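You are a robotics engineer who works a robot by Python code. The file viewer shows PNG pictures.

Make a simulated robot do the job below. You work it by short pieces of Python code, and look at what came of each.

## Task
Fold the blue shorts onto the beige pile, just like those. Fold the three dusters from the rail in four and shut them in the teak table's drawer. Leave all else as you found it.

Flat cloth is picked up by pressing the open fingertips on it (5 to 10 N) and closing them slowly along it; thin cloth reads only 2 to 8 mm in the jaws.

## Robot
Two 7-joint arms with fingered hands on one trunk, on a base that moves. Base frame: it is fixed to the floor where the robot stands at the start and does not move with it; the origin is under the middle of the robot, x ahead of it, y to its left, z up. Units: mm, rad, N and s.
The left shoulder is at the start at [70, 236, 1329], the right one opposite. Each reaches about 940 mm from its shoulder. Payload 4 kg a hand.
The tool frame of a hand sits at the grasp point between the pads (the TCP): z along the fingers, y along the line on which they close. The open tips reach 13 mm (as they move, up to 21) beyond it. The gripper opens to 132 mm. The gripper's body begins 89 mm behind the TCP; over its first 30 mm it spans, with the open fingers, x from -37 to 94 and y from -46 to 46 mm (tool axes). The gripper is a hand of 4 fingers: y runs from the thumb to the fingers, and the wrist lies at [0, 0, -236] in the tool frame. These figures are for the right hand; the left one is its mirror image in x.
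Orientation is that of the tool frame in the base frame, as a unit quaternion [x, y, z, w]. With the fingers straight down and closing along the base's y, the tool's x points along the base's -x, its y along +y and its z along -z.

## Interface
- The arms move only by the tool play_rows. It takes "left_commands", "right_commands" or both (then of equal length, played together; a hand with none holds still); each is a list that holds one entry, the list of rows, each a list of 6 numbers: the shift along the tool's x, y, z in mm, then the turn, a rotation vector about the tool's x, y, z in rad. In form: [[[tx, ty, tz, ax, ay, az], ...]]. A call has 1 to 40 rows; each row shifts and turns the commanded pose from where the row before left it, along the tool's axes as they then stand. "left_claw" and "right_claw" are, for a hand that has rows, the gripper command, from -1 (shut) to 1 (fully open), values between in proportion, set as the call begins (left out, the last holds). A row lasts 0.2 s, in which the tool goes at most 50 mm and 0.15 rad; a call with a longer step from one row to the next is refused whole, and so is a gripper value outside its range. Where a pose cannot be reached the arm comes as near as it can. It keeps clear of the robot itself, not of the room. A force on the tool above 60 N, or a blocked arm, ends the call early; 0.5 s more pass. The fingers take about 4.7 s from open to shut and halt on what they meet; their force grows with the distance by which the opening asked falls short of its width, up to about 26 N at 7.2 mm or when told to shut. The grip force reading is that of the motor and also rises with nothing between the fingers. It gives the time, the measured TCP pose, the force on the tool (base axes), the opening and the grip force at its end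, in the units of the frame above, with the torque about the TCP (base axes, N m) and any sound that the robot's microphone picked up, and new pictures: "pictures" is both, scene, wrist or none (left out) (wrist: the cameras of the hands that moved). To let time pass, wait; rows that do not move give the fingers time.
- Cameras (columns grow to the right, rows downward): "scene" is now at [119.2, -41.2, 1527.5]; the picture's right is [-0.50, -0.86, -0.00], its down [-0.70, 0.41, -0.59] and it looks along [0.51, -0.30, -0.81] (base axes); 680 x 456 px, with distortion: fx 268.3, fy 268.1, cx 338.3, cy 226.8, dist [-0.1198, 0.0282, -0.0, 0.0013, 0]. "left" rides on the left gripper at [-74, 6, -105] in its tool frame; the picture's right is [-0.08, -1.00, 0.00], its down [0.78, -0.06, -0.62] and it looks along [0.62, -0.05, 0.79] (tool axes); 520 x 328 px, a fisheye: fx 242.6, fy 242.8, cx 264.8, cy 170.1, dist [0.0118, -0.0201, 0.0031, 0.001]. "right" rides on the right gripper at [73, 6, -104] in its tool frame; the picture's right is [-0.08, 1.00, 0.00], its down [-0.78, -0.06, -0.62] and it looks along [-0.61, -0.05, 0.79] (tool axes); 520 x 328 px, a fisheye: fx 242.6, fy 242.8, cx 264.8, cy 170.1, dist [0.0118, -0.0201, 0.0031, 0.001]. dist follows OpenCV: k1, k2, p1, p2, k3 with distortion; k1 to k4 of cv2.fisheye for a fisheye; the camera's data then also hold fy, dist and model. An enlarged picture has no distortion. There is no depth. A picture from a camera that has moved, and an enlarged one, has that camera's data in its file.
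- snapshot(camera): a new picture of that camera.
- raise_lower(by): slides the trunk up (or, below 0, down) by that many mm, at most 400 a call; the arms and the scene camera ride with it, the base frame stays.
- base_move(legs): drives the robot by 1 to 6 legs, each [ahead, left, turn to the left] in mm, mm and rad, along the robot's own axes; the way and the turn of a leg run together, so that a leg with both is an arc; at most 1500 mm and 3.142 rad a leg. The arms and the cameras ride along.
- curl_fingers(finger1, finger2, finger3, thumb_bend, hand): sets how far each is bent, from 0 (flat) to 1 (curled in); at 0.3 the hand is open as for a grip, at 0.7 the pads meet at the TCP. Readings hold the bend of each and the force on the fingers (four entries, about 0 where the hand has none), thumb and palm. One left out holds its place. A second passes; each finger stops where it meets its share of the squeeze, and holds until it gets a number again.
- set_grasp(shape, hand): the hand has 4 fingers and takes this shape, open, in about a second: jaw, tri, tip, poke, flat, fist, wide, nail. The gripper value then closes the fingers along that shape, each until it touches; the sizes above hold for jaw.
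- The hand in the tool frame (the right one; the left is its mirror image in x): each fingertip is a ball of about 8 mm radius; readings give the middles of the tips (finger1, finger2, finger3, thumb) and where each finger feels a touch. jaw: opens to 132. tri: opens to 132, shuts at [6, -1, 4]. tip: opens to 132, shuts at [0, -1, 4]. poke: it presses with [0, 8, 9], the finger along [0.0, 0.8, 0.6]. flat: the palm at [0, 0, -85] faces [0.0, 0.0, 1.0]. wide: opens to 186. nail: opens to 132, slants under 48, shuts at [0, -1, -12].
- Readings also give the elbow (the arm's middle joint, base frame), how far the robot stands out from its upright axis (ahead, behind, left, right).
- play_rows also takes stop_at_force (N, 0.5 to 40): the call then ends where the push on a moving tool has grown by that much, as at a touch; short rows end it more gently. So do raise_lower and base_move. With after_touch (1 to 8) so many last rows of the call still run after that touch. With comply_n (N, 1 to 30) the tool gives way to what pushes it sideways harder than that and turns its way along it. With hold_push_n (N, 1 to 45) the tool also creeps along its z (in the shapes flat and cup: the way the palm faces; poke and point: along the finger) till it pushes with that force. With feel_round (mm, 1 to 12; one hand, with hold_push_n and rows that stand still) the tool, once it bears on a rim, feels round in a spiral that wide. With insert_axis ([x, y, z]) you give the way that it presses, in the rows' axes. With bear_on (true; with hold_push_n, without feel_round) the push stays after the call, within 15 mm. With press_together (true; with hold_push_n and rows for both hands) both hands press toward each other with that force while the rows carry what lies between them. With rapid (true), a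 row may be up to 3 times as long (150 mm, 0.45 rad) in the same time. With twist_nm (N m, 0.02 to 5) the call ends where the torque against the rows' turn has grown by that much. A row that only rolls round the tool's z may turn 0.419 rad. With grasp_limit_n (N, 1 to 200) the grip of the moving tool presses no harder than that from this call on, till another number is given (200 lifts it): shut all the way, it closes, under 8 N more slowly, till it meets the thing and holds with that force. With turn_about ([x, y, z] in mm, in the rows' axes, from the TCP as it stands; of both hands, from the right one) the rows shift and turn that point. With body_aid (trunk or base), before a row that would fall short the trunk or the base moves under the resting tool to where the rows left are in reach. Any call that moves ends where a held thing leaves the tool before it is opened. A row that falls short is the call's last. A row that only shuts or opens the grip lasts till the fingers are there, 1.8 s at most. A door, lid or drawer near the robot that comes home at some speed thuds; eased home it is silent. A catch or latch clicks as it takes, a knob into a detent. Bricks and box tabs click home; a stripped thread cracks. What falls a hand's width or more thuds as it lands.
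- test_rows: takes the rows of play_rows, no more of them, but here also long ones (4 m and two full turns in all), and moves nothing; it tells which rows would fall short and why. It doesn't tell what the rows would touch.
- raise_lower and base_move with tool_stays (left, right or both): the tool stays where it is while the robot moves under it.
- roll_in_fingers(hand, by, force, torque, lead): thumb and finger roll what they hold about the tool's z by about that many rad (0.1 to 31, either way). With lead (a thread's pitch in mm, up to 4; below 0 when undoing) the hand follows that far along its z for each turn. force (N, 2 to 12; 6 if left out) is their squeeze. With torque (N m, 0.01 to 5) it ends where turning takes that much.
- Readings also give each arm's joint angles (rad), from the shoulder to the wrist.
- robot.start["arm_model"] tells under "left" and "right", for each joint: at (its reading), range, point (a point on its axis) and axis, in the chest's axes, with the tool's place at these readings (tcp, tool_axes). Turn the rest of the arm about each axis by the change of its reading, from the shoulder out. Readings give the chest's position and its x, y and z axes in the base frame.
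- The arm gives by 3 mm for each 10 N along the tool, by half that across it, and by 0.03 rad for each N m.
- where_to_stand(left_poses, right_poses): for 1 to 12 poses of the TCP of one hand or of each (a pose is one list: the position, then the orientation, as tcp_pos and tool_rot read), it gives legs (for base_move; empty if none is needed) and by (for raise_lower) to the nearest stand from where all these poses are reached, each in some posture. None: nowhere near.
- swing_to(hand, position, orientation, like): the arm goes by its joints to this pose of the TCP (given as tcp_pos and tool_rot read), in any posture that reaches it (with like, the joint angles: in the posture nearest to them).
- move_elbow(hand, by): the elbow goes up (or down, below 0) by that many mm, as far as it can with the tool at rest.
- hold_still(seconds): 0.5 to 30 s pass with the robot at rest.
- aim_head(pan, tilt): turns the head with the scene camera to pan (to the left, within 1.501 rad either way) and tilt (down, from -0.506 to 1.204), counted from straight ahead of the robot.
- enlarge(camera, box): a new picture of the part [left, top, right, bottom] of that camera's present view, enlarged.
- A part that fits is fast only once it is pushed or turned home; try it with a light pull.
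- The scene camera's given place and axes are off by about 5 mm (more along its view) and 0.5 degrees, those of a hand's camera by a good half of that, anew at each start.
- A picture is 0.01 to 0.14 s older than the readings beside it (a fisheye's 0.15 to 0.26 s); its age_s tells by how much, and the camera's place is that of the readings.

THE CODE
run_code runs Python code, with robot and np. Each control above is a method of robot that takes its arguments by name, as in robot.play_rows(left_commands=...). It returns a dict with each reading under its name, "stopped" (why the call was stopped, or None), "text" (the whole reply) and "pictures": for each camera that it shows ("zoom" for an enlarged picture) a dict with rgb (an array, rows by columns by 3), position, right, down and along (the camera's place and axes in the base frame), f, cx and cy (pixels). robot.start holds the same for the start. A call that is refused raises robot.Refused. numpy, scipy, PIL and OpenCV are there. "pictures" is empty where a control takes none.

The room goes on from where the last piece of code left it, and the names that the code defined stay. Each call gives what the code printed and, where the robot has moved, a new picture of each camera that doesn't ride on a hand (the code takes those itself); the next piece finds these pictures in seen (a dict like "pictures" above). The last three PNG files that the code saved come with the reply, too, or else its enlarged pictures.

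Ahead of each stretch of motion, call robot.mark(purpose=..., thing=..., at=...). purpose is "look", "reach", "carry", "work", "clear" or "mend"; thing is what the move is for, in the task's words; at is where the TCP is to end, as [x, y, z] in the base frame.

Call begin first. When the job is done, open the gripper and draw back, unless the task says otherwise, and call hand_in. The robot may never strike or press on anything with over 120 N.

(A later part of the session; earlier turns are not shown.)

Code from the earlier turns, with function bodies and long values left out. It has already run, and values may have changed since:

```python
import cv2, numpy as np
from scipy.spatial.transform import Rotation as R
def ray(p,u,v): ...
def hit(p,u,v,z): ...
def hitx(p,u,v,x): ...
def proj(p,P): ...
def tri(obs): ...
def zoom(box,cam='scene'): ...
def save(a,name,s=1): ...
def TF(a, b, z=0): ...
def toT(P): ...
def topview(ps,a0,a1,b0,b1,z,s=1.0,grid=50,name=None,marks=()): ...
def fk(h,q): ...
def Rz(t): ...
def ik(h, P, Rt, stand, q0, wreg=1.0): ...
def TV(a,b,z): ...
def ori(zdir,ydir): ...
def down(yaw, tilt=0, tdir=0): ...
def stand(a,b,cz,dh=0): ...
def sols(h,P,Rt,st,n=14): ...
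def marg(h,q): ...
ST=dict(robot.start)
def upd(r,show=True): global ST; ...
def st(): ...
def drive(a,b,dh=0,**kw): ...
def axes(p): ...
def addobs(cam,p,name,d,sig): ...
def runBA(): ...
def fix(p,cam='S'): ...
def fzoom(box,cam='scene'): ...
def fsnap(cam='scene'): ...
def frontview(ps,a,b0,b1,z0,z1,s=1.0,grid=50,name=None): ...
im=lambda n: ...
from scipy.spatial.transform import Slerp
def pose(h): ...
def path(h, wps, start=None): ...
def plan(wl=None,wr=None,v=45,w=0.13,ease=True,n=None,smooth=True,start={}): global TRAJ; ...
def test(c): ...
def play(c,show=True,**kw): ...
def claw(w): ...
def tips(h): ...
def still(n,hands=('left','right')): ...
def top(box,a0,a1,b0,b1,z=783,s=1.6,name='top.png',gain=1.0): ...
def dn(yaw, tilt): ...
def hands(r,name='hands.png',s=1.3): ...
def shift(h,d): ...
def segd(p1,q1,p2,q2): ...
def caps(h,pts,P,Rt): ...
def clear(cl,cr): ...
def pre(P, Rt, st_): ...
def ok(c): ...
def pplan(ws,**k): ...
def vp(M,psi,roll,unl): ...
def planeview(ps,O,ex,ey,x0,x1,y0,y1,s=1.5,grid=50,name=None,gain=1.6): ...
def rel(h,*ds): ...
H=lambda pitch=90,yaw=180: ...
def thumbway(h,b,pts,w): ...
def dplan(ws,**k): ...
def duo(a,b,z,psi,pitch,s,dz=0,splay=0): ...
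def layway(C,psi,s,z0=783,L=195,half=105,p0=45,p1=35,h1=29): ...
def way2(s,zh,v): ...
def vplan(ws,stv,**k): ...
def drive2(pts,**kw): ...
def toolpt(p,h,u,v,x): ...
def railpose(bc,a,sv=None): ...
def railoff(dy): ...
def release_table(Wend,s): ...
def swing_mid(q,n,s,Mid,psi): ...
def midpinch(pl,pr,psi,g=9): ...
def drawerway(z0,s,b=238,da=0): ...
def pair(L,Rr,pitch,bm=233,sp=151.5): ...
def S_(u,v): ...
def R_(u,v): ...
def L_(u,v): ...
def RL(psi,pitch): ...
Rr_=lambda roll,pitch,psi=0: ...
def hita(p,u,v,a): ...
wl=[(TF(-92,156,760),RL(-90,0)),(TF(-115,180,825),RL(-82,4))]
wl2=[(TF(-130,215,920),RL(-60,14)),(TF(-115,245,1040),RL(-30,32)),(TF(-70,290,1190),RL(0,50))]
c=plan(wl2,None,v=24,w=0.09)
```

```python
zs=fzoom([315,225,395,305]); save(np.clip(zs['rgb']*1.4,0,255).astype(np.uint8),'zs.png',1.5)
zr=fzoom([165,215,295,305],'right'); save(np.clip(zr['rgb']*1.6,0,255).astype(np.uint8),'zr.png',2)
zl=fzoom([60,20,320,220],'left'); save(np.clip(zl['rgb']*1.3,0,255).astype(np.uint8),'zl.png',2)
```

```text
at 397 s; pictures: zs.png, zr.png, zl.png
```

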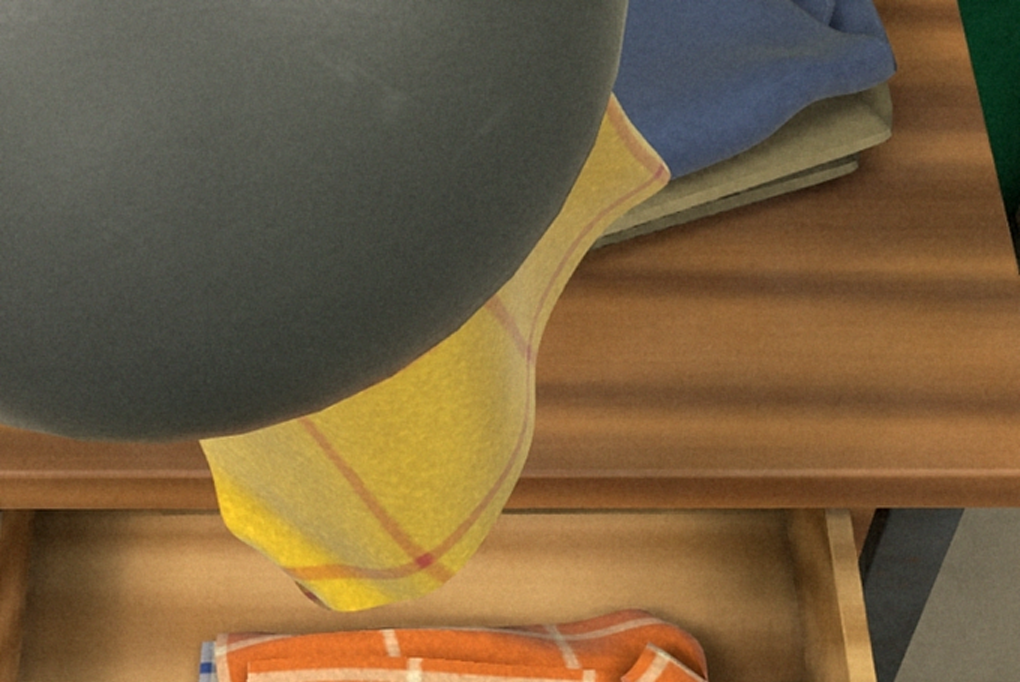

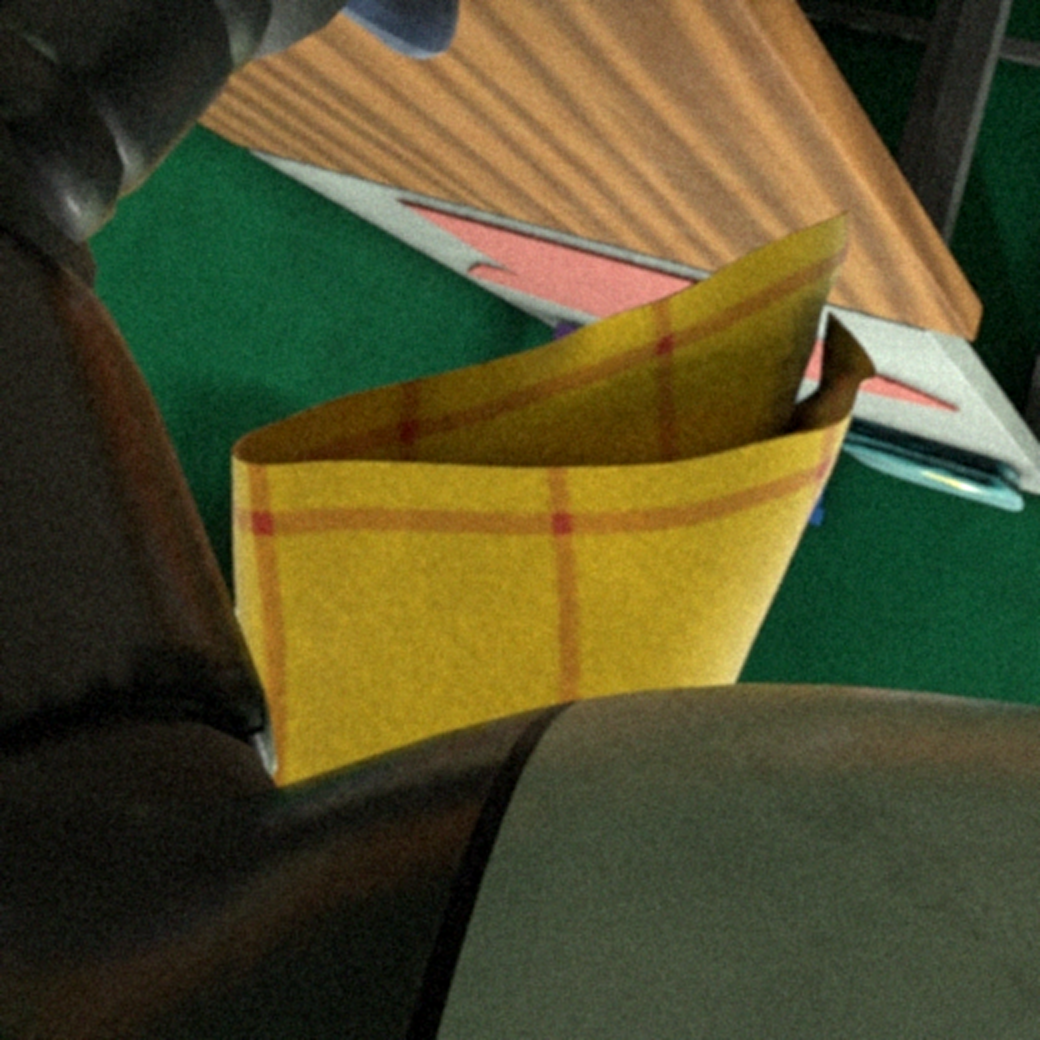

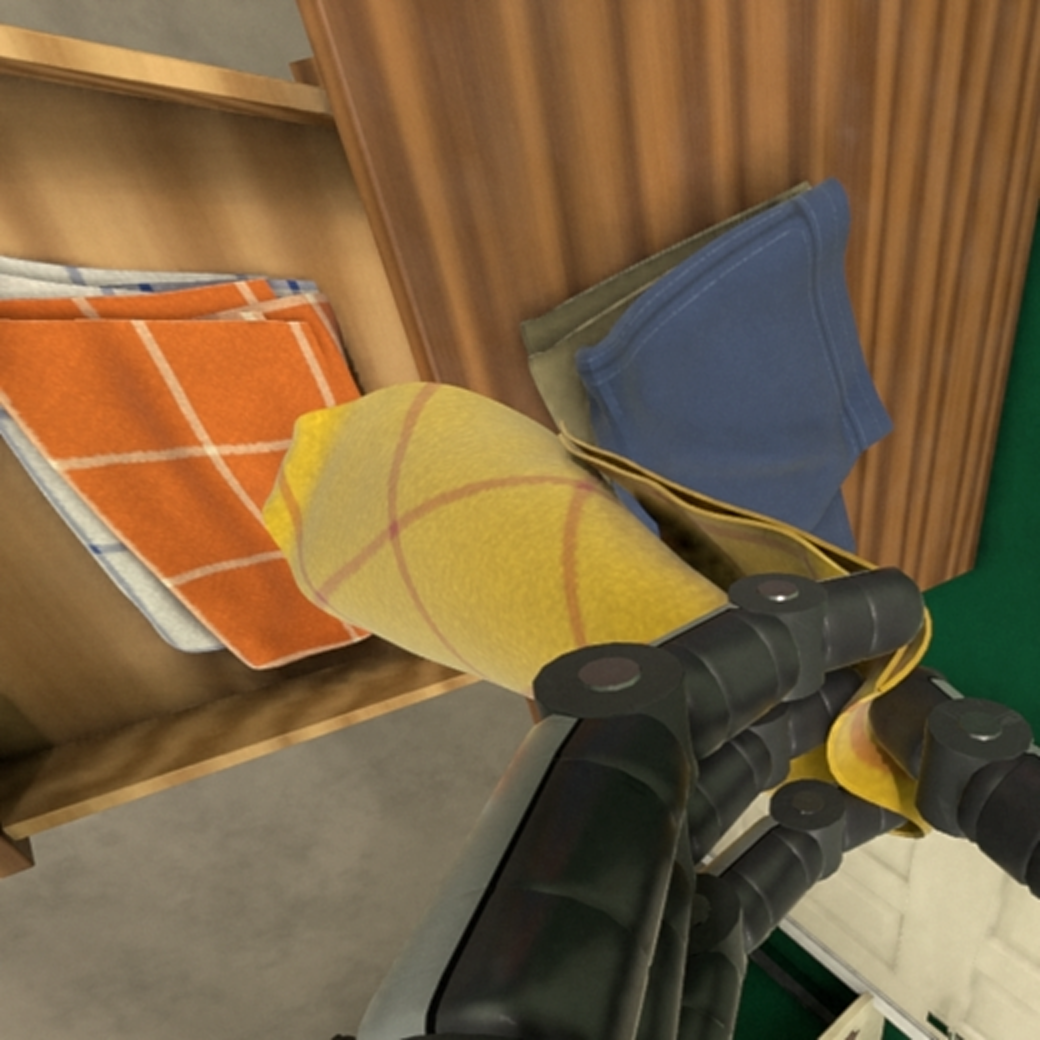

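```python
P={'M2x':[S_(661,173),R_(262,522)],'M2':[S_(670,176),R_(237,457)],'x2':[S_(529,355),R_(561,522)],'x3':[S_(425,561),R_(822,469)],'x3L':[S_(425,561),L_(322,598)]}
Q={}
for k,o in P.items():
    X,e=tri(o); Q[k]=toT(X); print(k,np.round(toT(X),1),e)
# fold line: plane through the scene ray and the stripe seen by the right camera
best=None
for v in range(530,780,5):
    u=262+(v-522)*(281-262)/(775-522)
    X,e=tri([S_(613,103),R_(u,v)])
    if best is None or e[0]<best[0]: best=(e[0],v,toT(X))
print(best)
for v in (522,600,700,775):
    u=262+(v-522)*(281-262)/(775-522)
    o,d=ray(*R_(u,v)); oT=toT(o); dT=toT(o+d*100)-oT
    print(v,[np.round(oT+dT*((b_-oT[1])/dT[1])) for b_ in (200,215,230)])
```

```text
M2x [-10.7 169.5 991.6] [1.9, 1.9]
M2 [ -2.7 164.7 980.6] [1.1, 1.1]
x2 [-61.5 209.5 973.5] [0.6, 0.6]
x3 [-111.   239.6  944.6] [0.3, 0.3]
x3L [-109.5  241.6  936.3] [3.1, 3.1]
(4.1, 775, array([ -23.7,  189.5, 1038.1]))
522 [array([  5., 200., 992.]), array([ 13., 215., 993.]), array([ 22., 230., 994.])]
600 [array([  -4.,  200., 1007.]), array([   4.,  215., 1009.]), array([  13.,  230., 1010.])]
700 [array([ -14.,  200., 1025.]), array([  -7.,  215., 1027.]), array([   1.,  230., 1029.])]
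775 [array([ -22.,  200., 1037.]), array([ -15.,  215., 1040.]), array([  -7.,  230., 1043.])]
at 397 s; pictures: none, as the robot has not moved
```

```python
z1=fzoom([180,95,260,155],'left'); z2=fzoom([240,130,320,210],'left')
save(np.clip(np.hstack([z1['rgb'],z2['rgb']])*1.3,0,255).astype(np.uint8),'z.png',1.7)
print(tips('left'))
```

```text
[[ -65.5  312.6 1187.8]
 [ -68.4  289.1 1178.8]
 [ -62.5  267.1 1191.4]
 [ -59.8  289.3 1194.1]]
at 397 s; pictures: z.png
```

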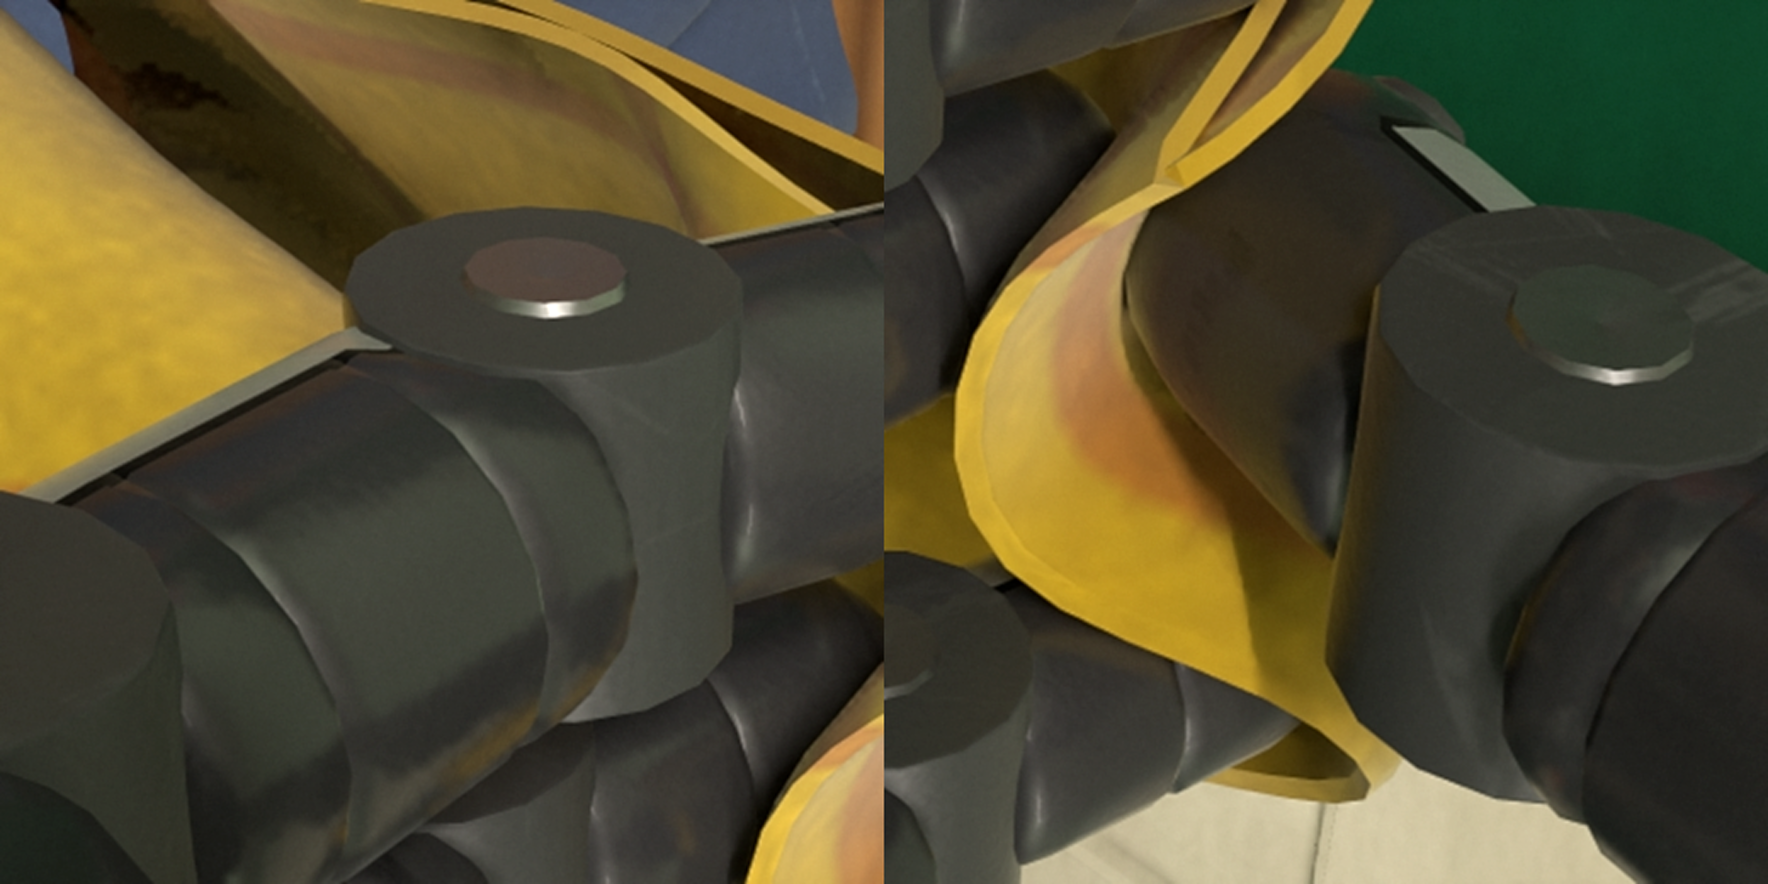

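```python
z1=fzoom([165,65,235,115],'left')
save(np.clip(z1['rgb']*1.4,0,255).astype(np.uint8),'z.png',2)
```

```text
at 397 s; pictures: z.png
```

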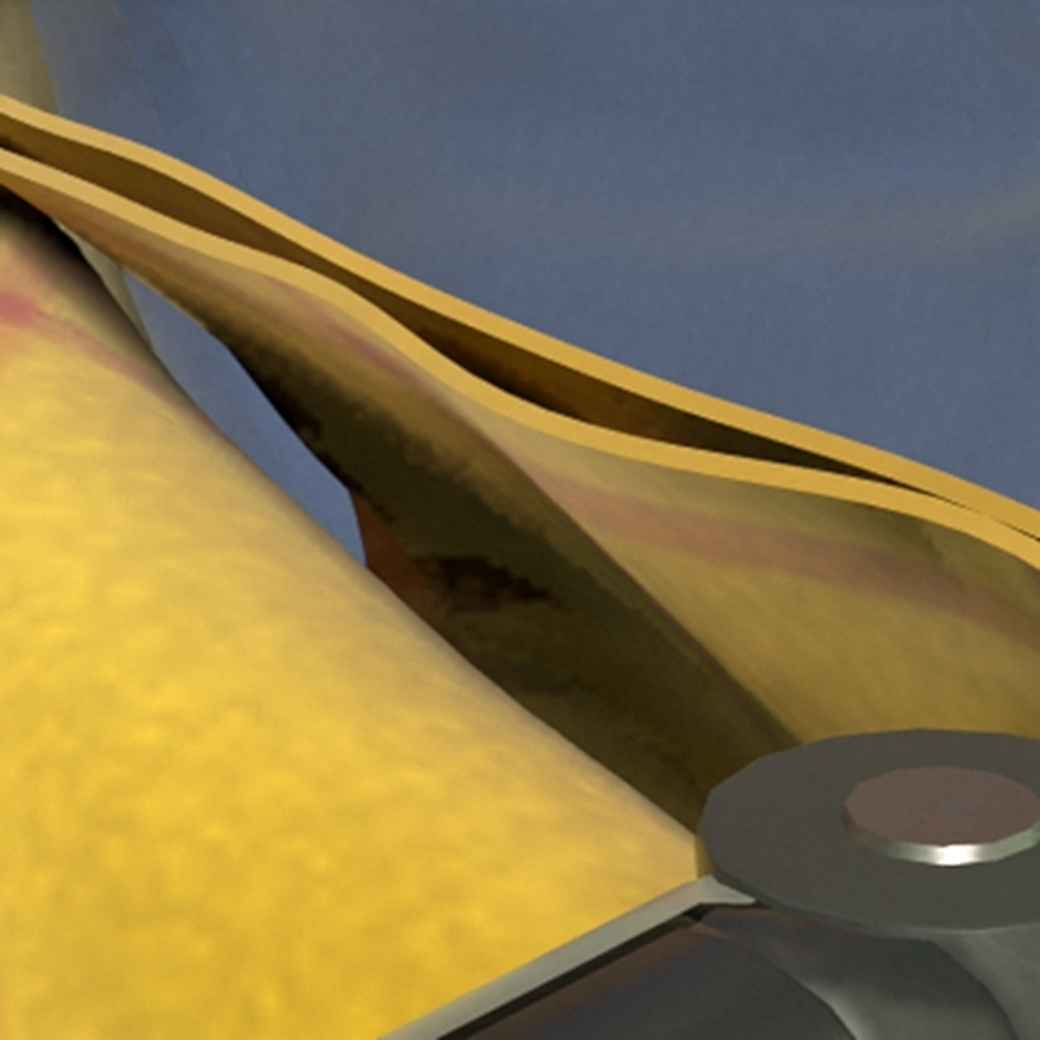

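```python
def TVv(v): return TV(*v)
def Rxz(xT,zT):
    z=TVv(zT); z=z/np.linalg.norm(z); x=TVv(xT); x=x-z*(x@z); x/=np.linalg.norm(x); return np.stack([x,np.cross(z,x),z],1)
f=np.array([-0.25,0.45,0.86]); zT=np.array([0,0.886,-0.464])
Rp=Rxz(-f,zT); Fp=np.array([-10.5,180,1007])
pre_=Fp-55*zT
wr=[(TF(-90,10,990),Rr_(45,18)),(TF(*pre_),Rp)]
c=plan(None,wr,v=26,w=0.1)
robot.mark(purpose='mend',thing='yellow duster',at=[float(x) for x in TF(*(Fp+10*zT))])
if ok(c) and ok(plan(None,wr+[(TF(*(Fp+10*zT)),Rp)],v=26,w=0.1)):
    r=play(c,right_claw=claw(44),pictures='wrist'); hands(r,'h0.png',1.8)
    zr=fzoom([150,60,400,260],'right'); save(np.clip(zr['rgb']*1.5,0,255).astype(np.uint8),'zr.png',2)
    zs=fzoom([335,215,435,295]); save(np.clip(zs['rgb']*1.4,0,255).astype(np.uint8),'zs.png',1.5)
    print(tips('right'))
```

```text
14 rows: every row is in reach
16 rows: every row is in reach
t=400.3 stopped=None base=[87.0, -320.7, -0.145] T=[-545.8  256.7] cz=1326
  left T [ -68.3  289.6 1189.8] F [1.4, 0.9, 0.6] w 0.0 g 12.0 q [2.52, 0.04, -1.98, 2.43, -1.24, -0.25, 0.76] elb [-261.7  473.7 1602. ]
  right T [ -10.3  130.  1033.1] F [0.8, 0.6, 0.1] w 43.5 g 0.0 q [1.48, 1.03, -1.85, 1.71, -0.41, 0.7, -0.88] elb [-273.4 -264.3 1298.1]
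[[ -32.8  120.6 1003.9]
 [ -39.2  131.  1024. ]
 [ -44.3  141.7 1044.3]
 [  19.8  136.3 1038.1]]
at 400 s; pictures: scene, h0.png, zr.png, zs.png
```

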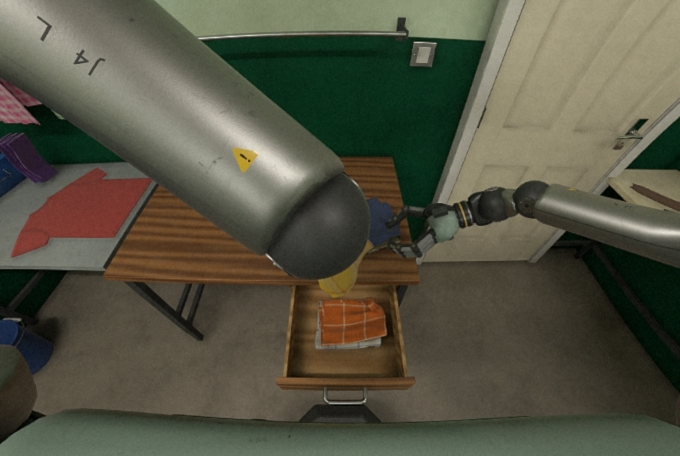

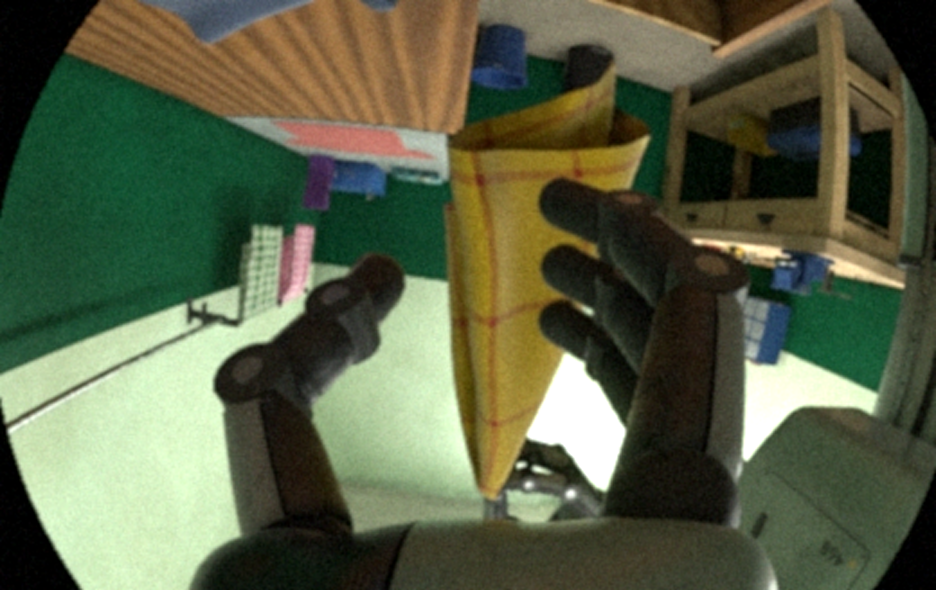

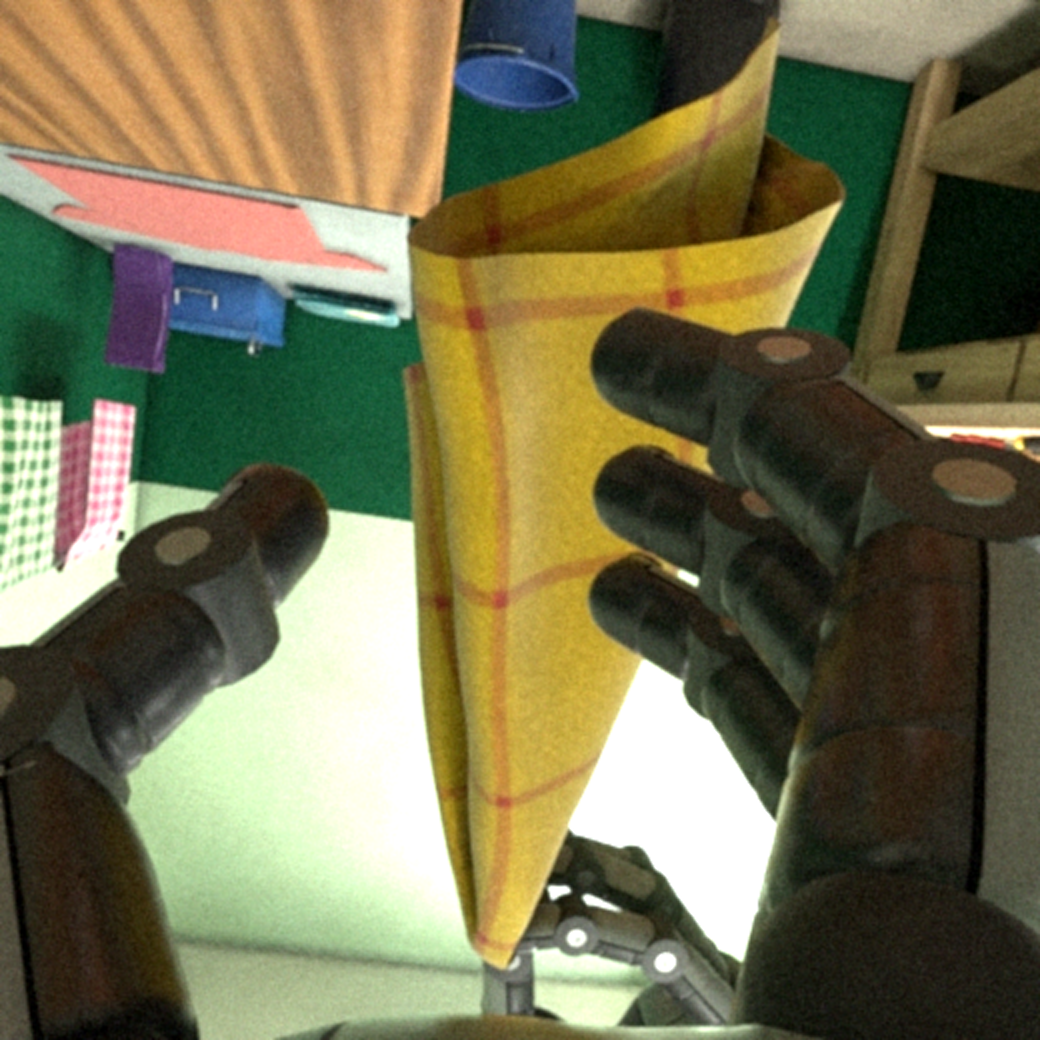

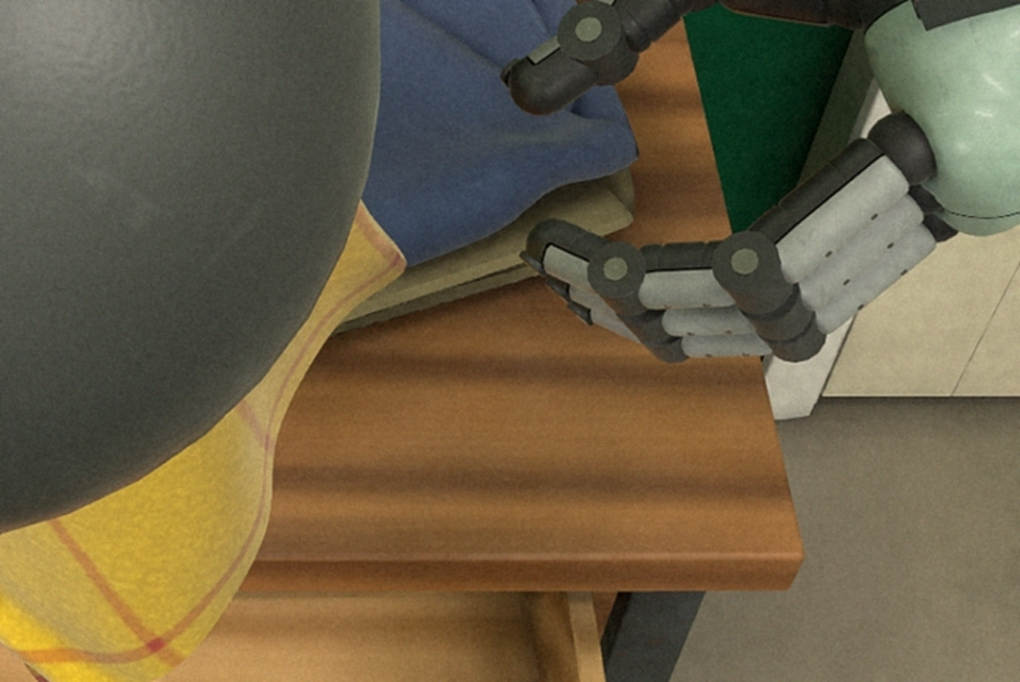

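```python
from scipy.optimize import least_squares
p,Rm=pose('right')
rs=[ray(zr,u/2,v/2) for u,v in ((476,319),(500,599),(504,802),(484,940))]
def res(t):
    X=[o+d*ti for (o,d),ti in zip(rs,t)]
    e=[np.linalg.norm(X[i+1]-X[i])-65 for i in range(3)]
    e+=list(0.3*(X[0]-2*X[1]+X[2]))+list(0.3*(X[1]-2*X[2]+X[3]))
    return e
sol=least_squares(res,[150,170,210,260])
for (o,d),t in zip(rs,sol.x): X=o+d*t; print(np.round(toT(X),1),np.round(Rm.T@(X-p),1))
for k,o in {'X1':[S_(396,264),R_(476,319)],'x2':[S_(266,444),R_(676,298)],'M2':[S_(406,266),R_(411,243)]}.items():
    X,e=tri(o); print(k,np.round(toT(X),1),np.round(Rm.T@(X-p),1),e)
print(ST['right_fingertips'])
```

```text
[ -8.1 172.2 998.9] [11.1  0.4 53.3]
[ -24.6  194.4 1057.4] [-53.2   1.   46.1]
[ -37.6  216.2 1117.7] [-117.9   -2.1   37.7]
[ -43.7  242.1 1176.7] [-181.8  -12.1   33.6]
X1 [-10.5 172.4 997.1] [12.   3.1 54.2] [3.0, 3.0]
x2 [-61.9 213.3 980.1] [-4.3 51.8 98.6] [3.7, 3.7]
M2 [  1.4 167.4 984.7] [27.9 -5.1 55.5] [5.7, 5.7]
[[23.7, 29.3, 5.2], [0.2, 29.9, 5.2], [-23.3, 29.1, 5.4], [0.4, -31.0, 3.2]]
at 400 s; pictures: none, as the robot has not moved
```

```python
c=plan(None,[(p+Rm@np.array([-4,2,63]),Rm)],v=16,w=0.05)
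if ok(c):
    r=play(c,right_claw=claw(42),show=False)
    z0_=fzoom([180,70,360,230],'right')
    r=play(still(9,('right',)),right_claw=-1,grasp_limit_n=12)
    z1_=fzoom([180,70,360,230],'right')
    save(np.clip(np.hstack([z0_['rgb'],z1_['rgb']])*1.5,0,255).astype(np.uint8),'z.png',1.7)
    print(tips('right'))
```

```text
6 rows: every row is in reach
t=406.2 stopped=None base=[87.0, -320.7, -0.145] T=[-545.8  256.7] cz=1327
  left T [ -68.5  289.4 1189.8] F [1.6, 0.6, -0.1] w 0.0 g 11.7 q [2.52, 0.04, -1.99, 2.43, -1.24, -0.25, 0.76] elb [-260.5  472.9 1601.8]
  right T [ -14.   187.6 1007. ] F [0.2, 1.1, 0.7] w 0.0 g 11.4 q [1.41, 0.92, -1.85, 1.72, -0.33, 0.58, -0.84] elb [-246.5 -240.3 1281. ]
[[  -5.6  181.1  985.7]
 [ -26.1  193.4 1001. ]
 [ -17.5  201.9 1024.6]
 [  -7.4  193.3 1006.6]]
at 406 s; pictures: scene, z.png
```

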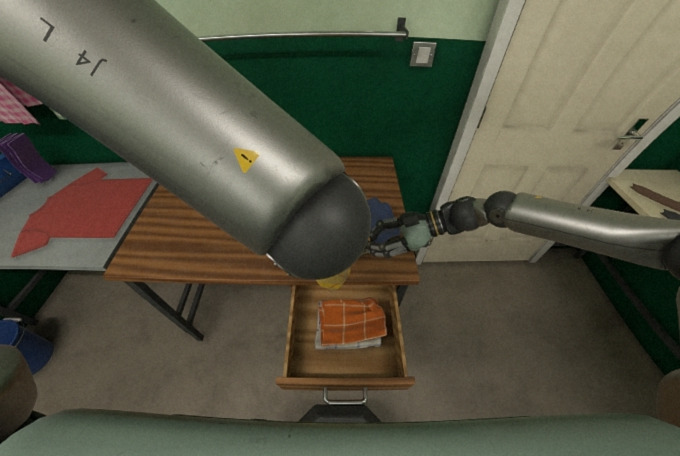

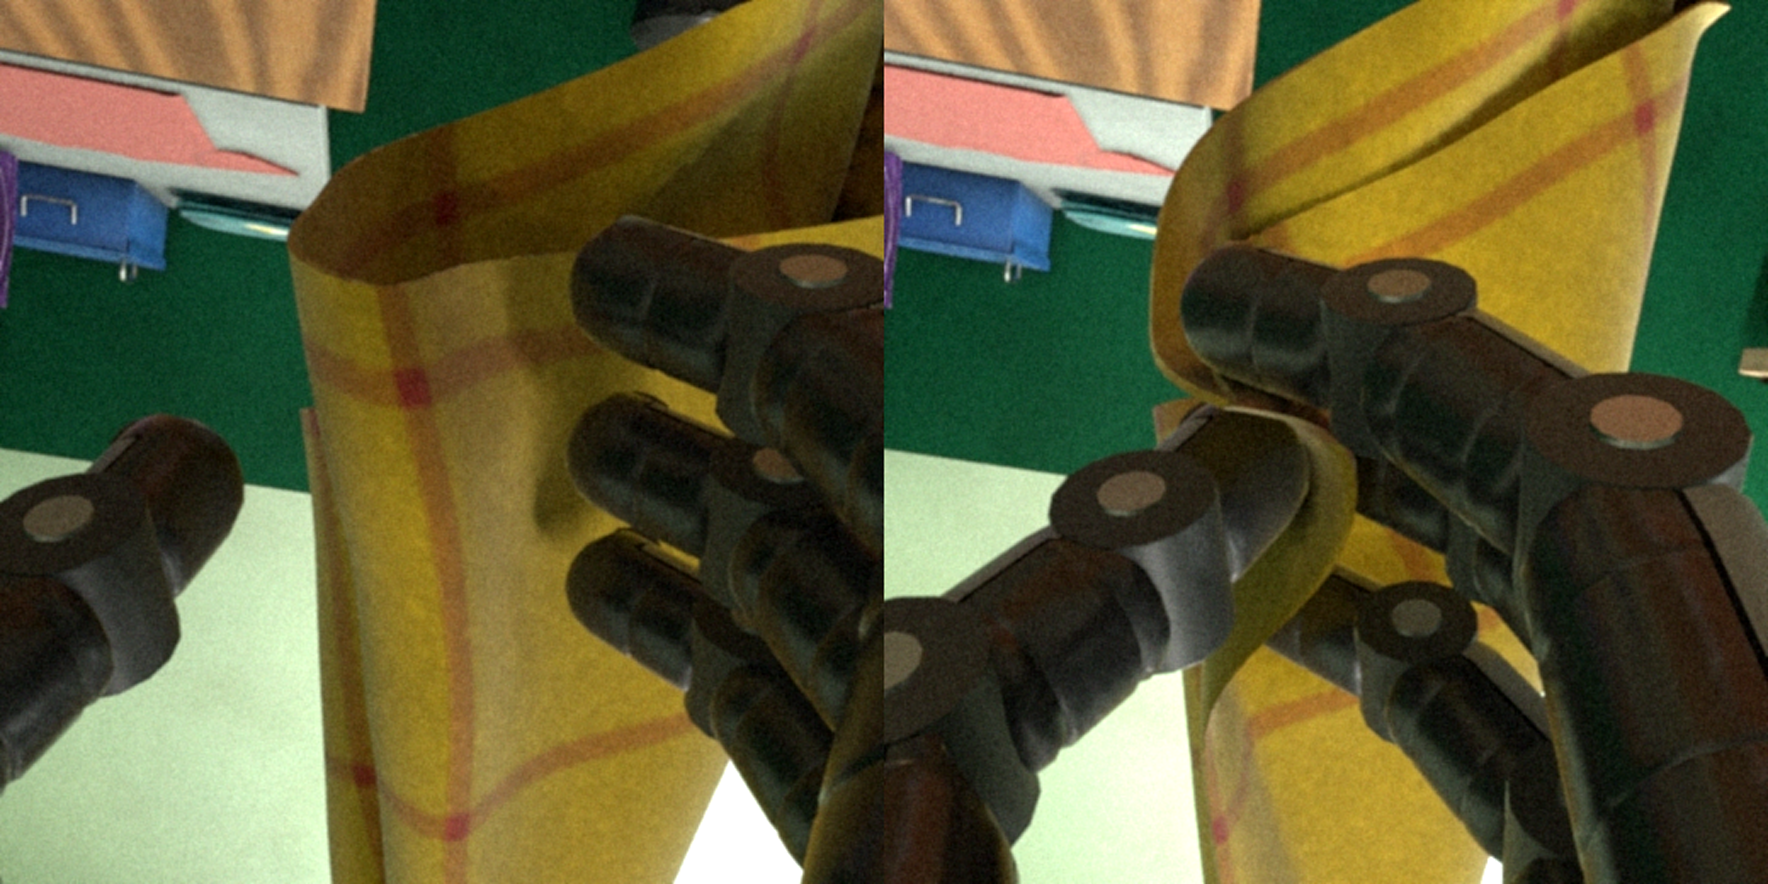

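```python
pL,RL0=pose('left'); pR,RR0=pose('right'); L0=toT(pL); R0=toT(pR)
Lend=np.array([20,346,1180.]); Rend_=RL(0,50)
sl=Slerp([0,1],R.from_matrix(np.stack([RR0,Rend_])))
wl=[];wr=[]
for t,rv in ((0.33,(36,-160,-135)),(0.66,(16,-198,-70)),(1,(0,-211,0))):
    Lp=L0+(Lend-L0)*t; wl.append((TF(*Lp),RL(0,50))); wr.append((TF(*(Lp+np.array(rv))),sl(t).as_matrix()))
c=plan(wl,wr,v=22,w=0.09)
robot.mark(purpose='mend',thing='yellow duster',at=[float(x) for x in wl[-1][0]])
if ok(c):
    r=play(c,pictures='wrist'); hands(r)
    z=fzoom([250,130,450,300]); save(np.clip(z['rgb']*1.3,0,255).astype(np.uint8),'z2.png',1.5)
    zl=fzoom([80,10,400,300],'left'); zr=fzoom([130,10,450,300],'right')
    save(np.clip(np.hstack([zl['rgb'],zr['rgb']])*1.4,0,255).astype(np.uint8),'z.png',1.6)
```

```text
17 rows: every row is in reach
t=410.7 stopped=None base=[87.0, -320.7, -0.145] T=[-545.8  256.7] cz=1326
  left T [  19.3  345.8 1179.9] F [1.4, 0.9, 0.7] w 0.0 g 11.9 q [2.4, 0.29, -2.18, 2.29, -1.1, -0.43, 0.34] elb [-231.9  564.  1566.2]
  right T [  20.1  135.6 1180. ] F [1.0, 0.9, -0.3] w 0.0 g 11.8 q [2.17, 0.49, -1.94, 2.3, -1.35, -0.52, 0.22] elb [-206.8 -121.5 1497.9]
at 411 s; pictures: scene, hands.png, z2.png, z.png
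```

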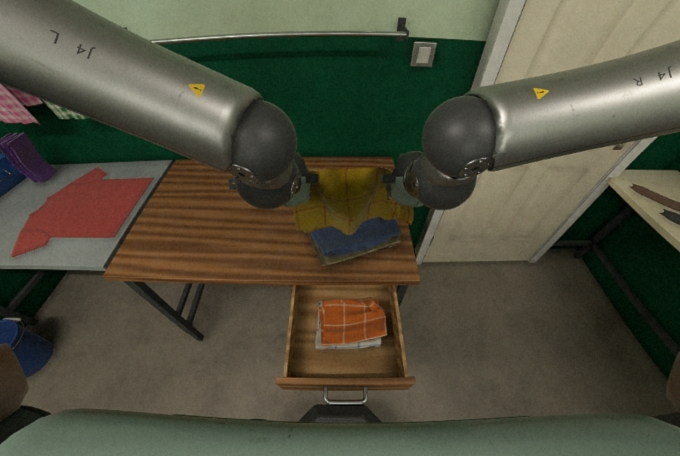

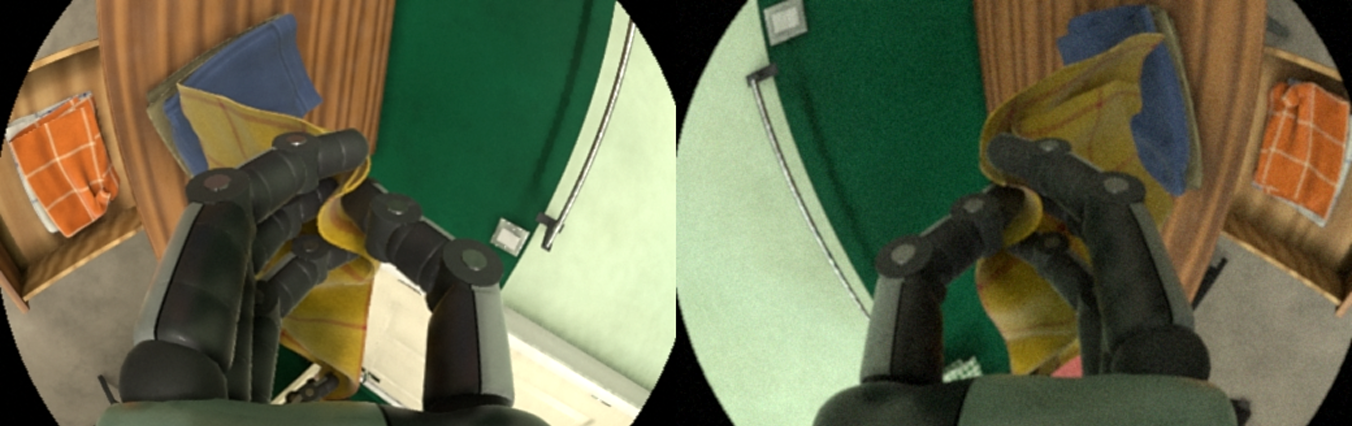

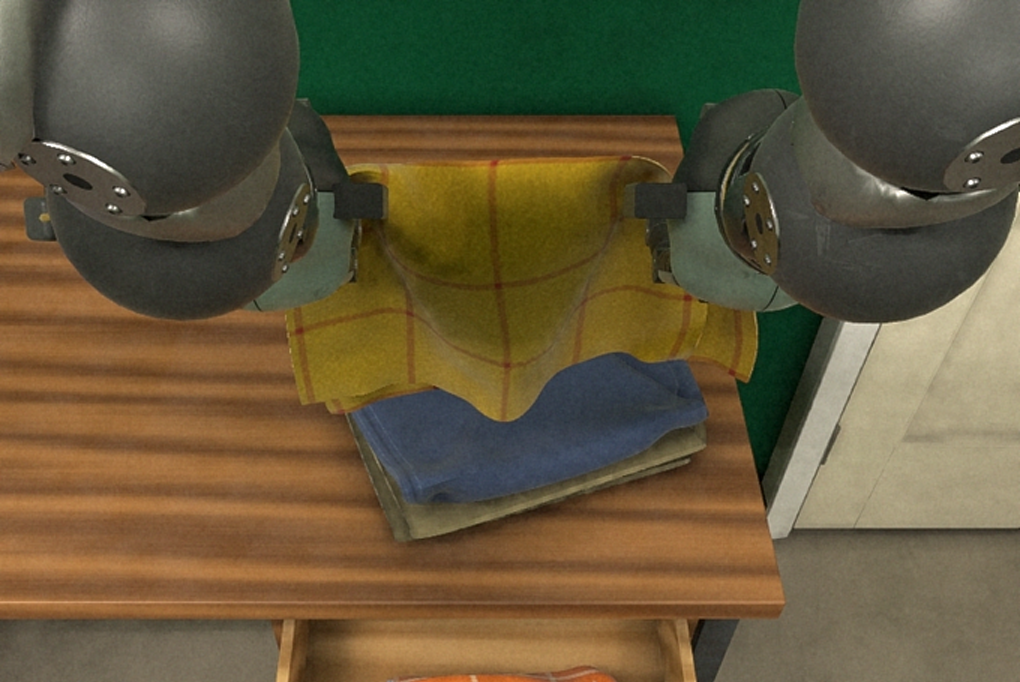

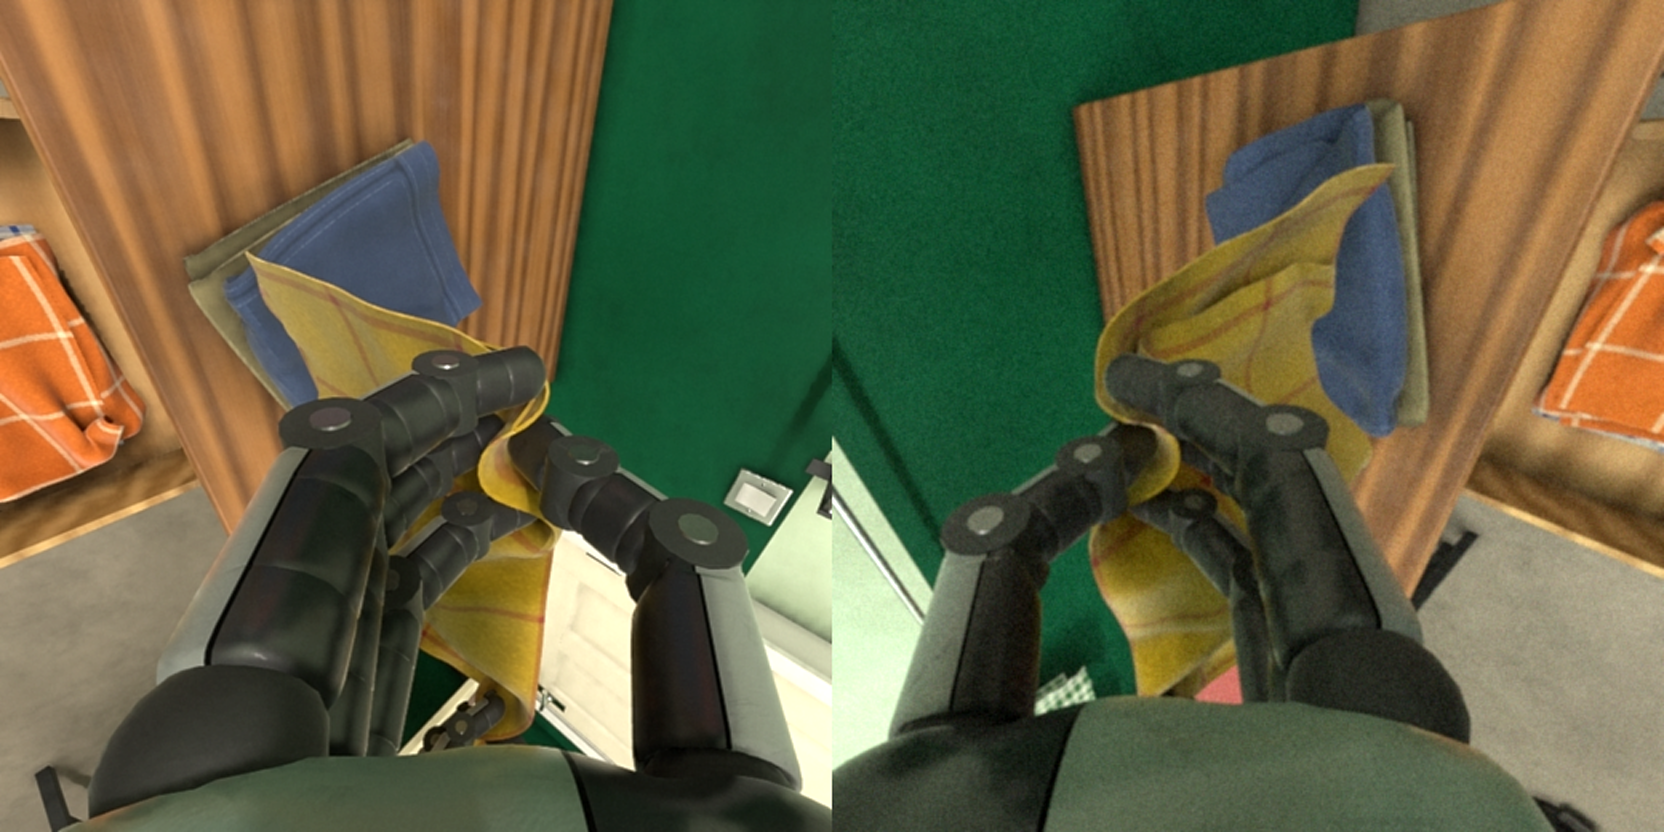

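```python
c=dplan([(20,240.5,1180,0,50,223)],v=3,w=0.05,ease=False)
r=play(c,stop_at_force=3,pictures='wrist'); hands(r)
z=fzoom([250,130,450,300]); save(np.clip(z['rgb']*1.3,0,255).astype(np.uint8),'z2.png',1.5)
```

```text
t=412.7 stopped=None base=[87.0, -320.7, -0.145] T=[-545.8  256.7] cz=1326
  left T [  19.9  351.5 1180.3] F [1.2, 1.0, 0.8] w 0.0 g 12.1 q [2.41, 0.3, -2.19, 2.29, -1.1, -0.43, 0.33] elb [-233.6  568.6 1566.1]
  right T [  19.6  129.2 1180.7] F [0.5, 0.4, -0.4] w 0.0 g 11.4 q [2.25, 0.49, -2.03, 2.31, -1.26, -0.49, 0.21] elb [-219.  -121.3 1517. ]
at 413 s; pictures: scene, hands.png, z2.png
```

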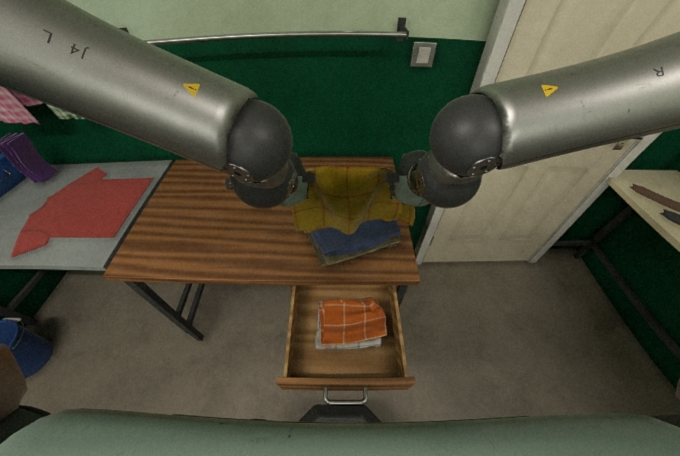

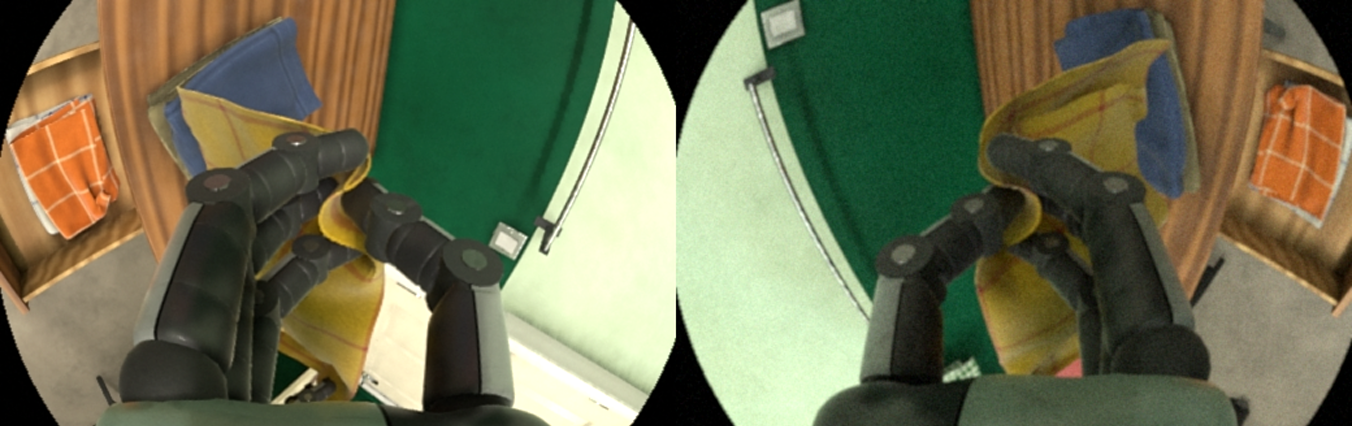

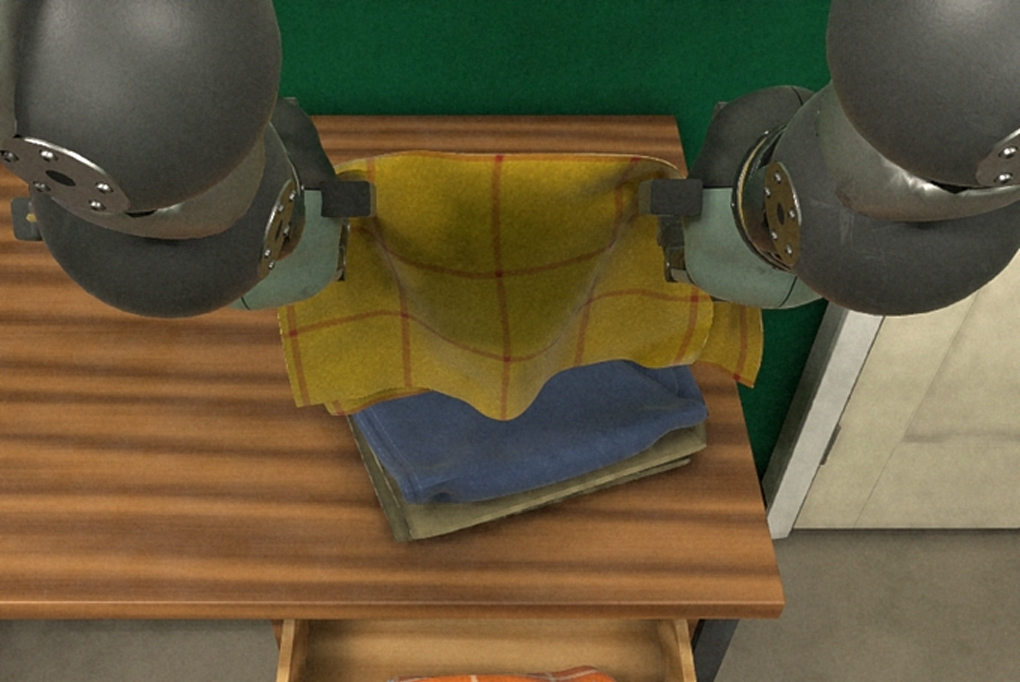

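```python
c=dplan([(20,240.5,1180,0,42,237)],v=2.5,w=0.03,ease=False)
r=play(c,stop_at_force=2.5,pictures='wrist'); hands(r)
z=fzoom([250,130,450,300]); save(np.clip(z['rgb']*1.3,0,255).astype(np.uint8),'z2.png',1.5)
print({k:ST[k] for k in ST if 'bend' in k or 'finger' in k})
```

```text
t=414.5 stopped=None base=[87.0, -320.7, -0.145] T=[-545.8  256.7] cz=1326
  left T [  20.5  358.4 1180.6] F [1.2, -1.1, 0.4] w 0.0 g 11.8 q [2.41, 0.39, -2.17, 2.23, -1.05, -0.25, 0.18] elb [-239.6  596.  1561.9]
  right T [  20.5  122.4 1180. ] F [1.2, 2.3, -0.2] w 0.0 g 12.1 q [2.26, 0.55, -2.0, 2.24, -1.23, -0.31, 0.07] elb [-227.6 -139.6 1514.1]
{'left_bend': [0.74, 0.69, 0.75, 0.7], 'left_finger forces': [0.0, 0.1, 0.1, 0.0, 0.0, 0.0], 'left_fingertips': [[-23.1, 0.1, 3.6], [0.4, 8.7, 7.2], [22.9, -4.7, 3.3], [0.7, -7.5, 4.3]], 'right_bend': [0.74, 0.66, 0.74, 0.7], 'right_finger forces': [0.0, 0.0, 0.0, 0.0, 0.1, 0.0], 'right_fingertips': [[23.3, -2.7, 4.0], [0.3, 12.7, 6.2], [-22.7, -1.9, 4.0], [0.3, -4.7, 3.9]]}
at 415 s; pictures: scene, hands.png, z2.png
```

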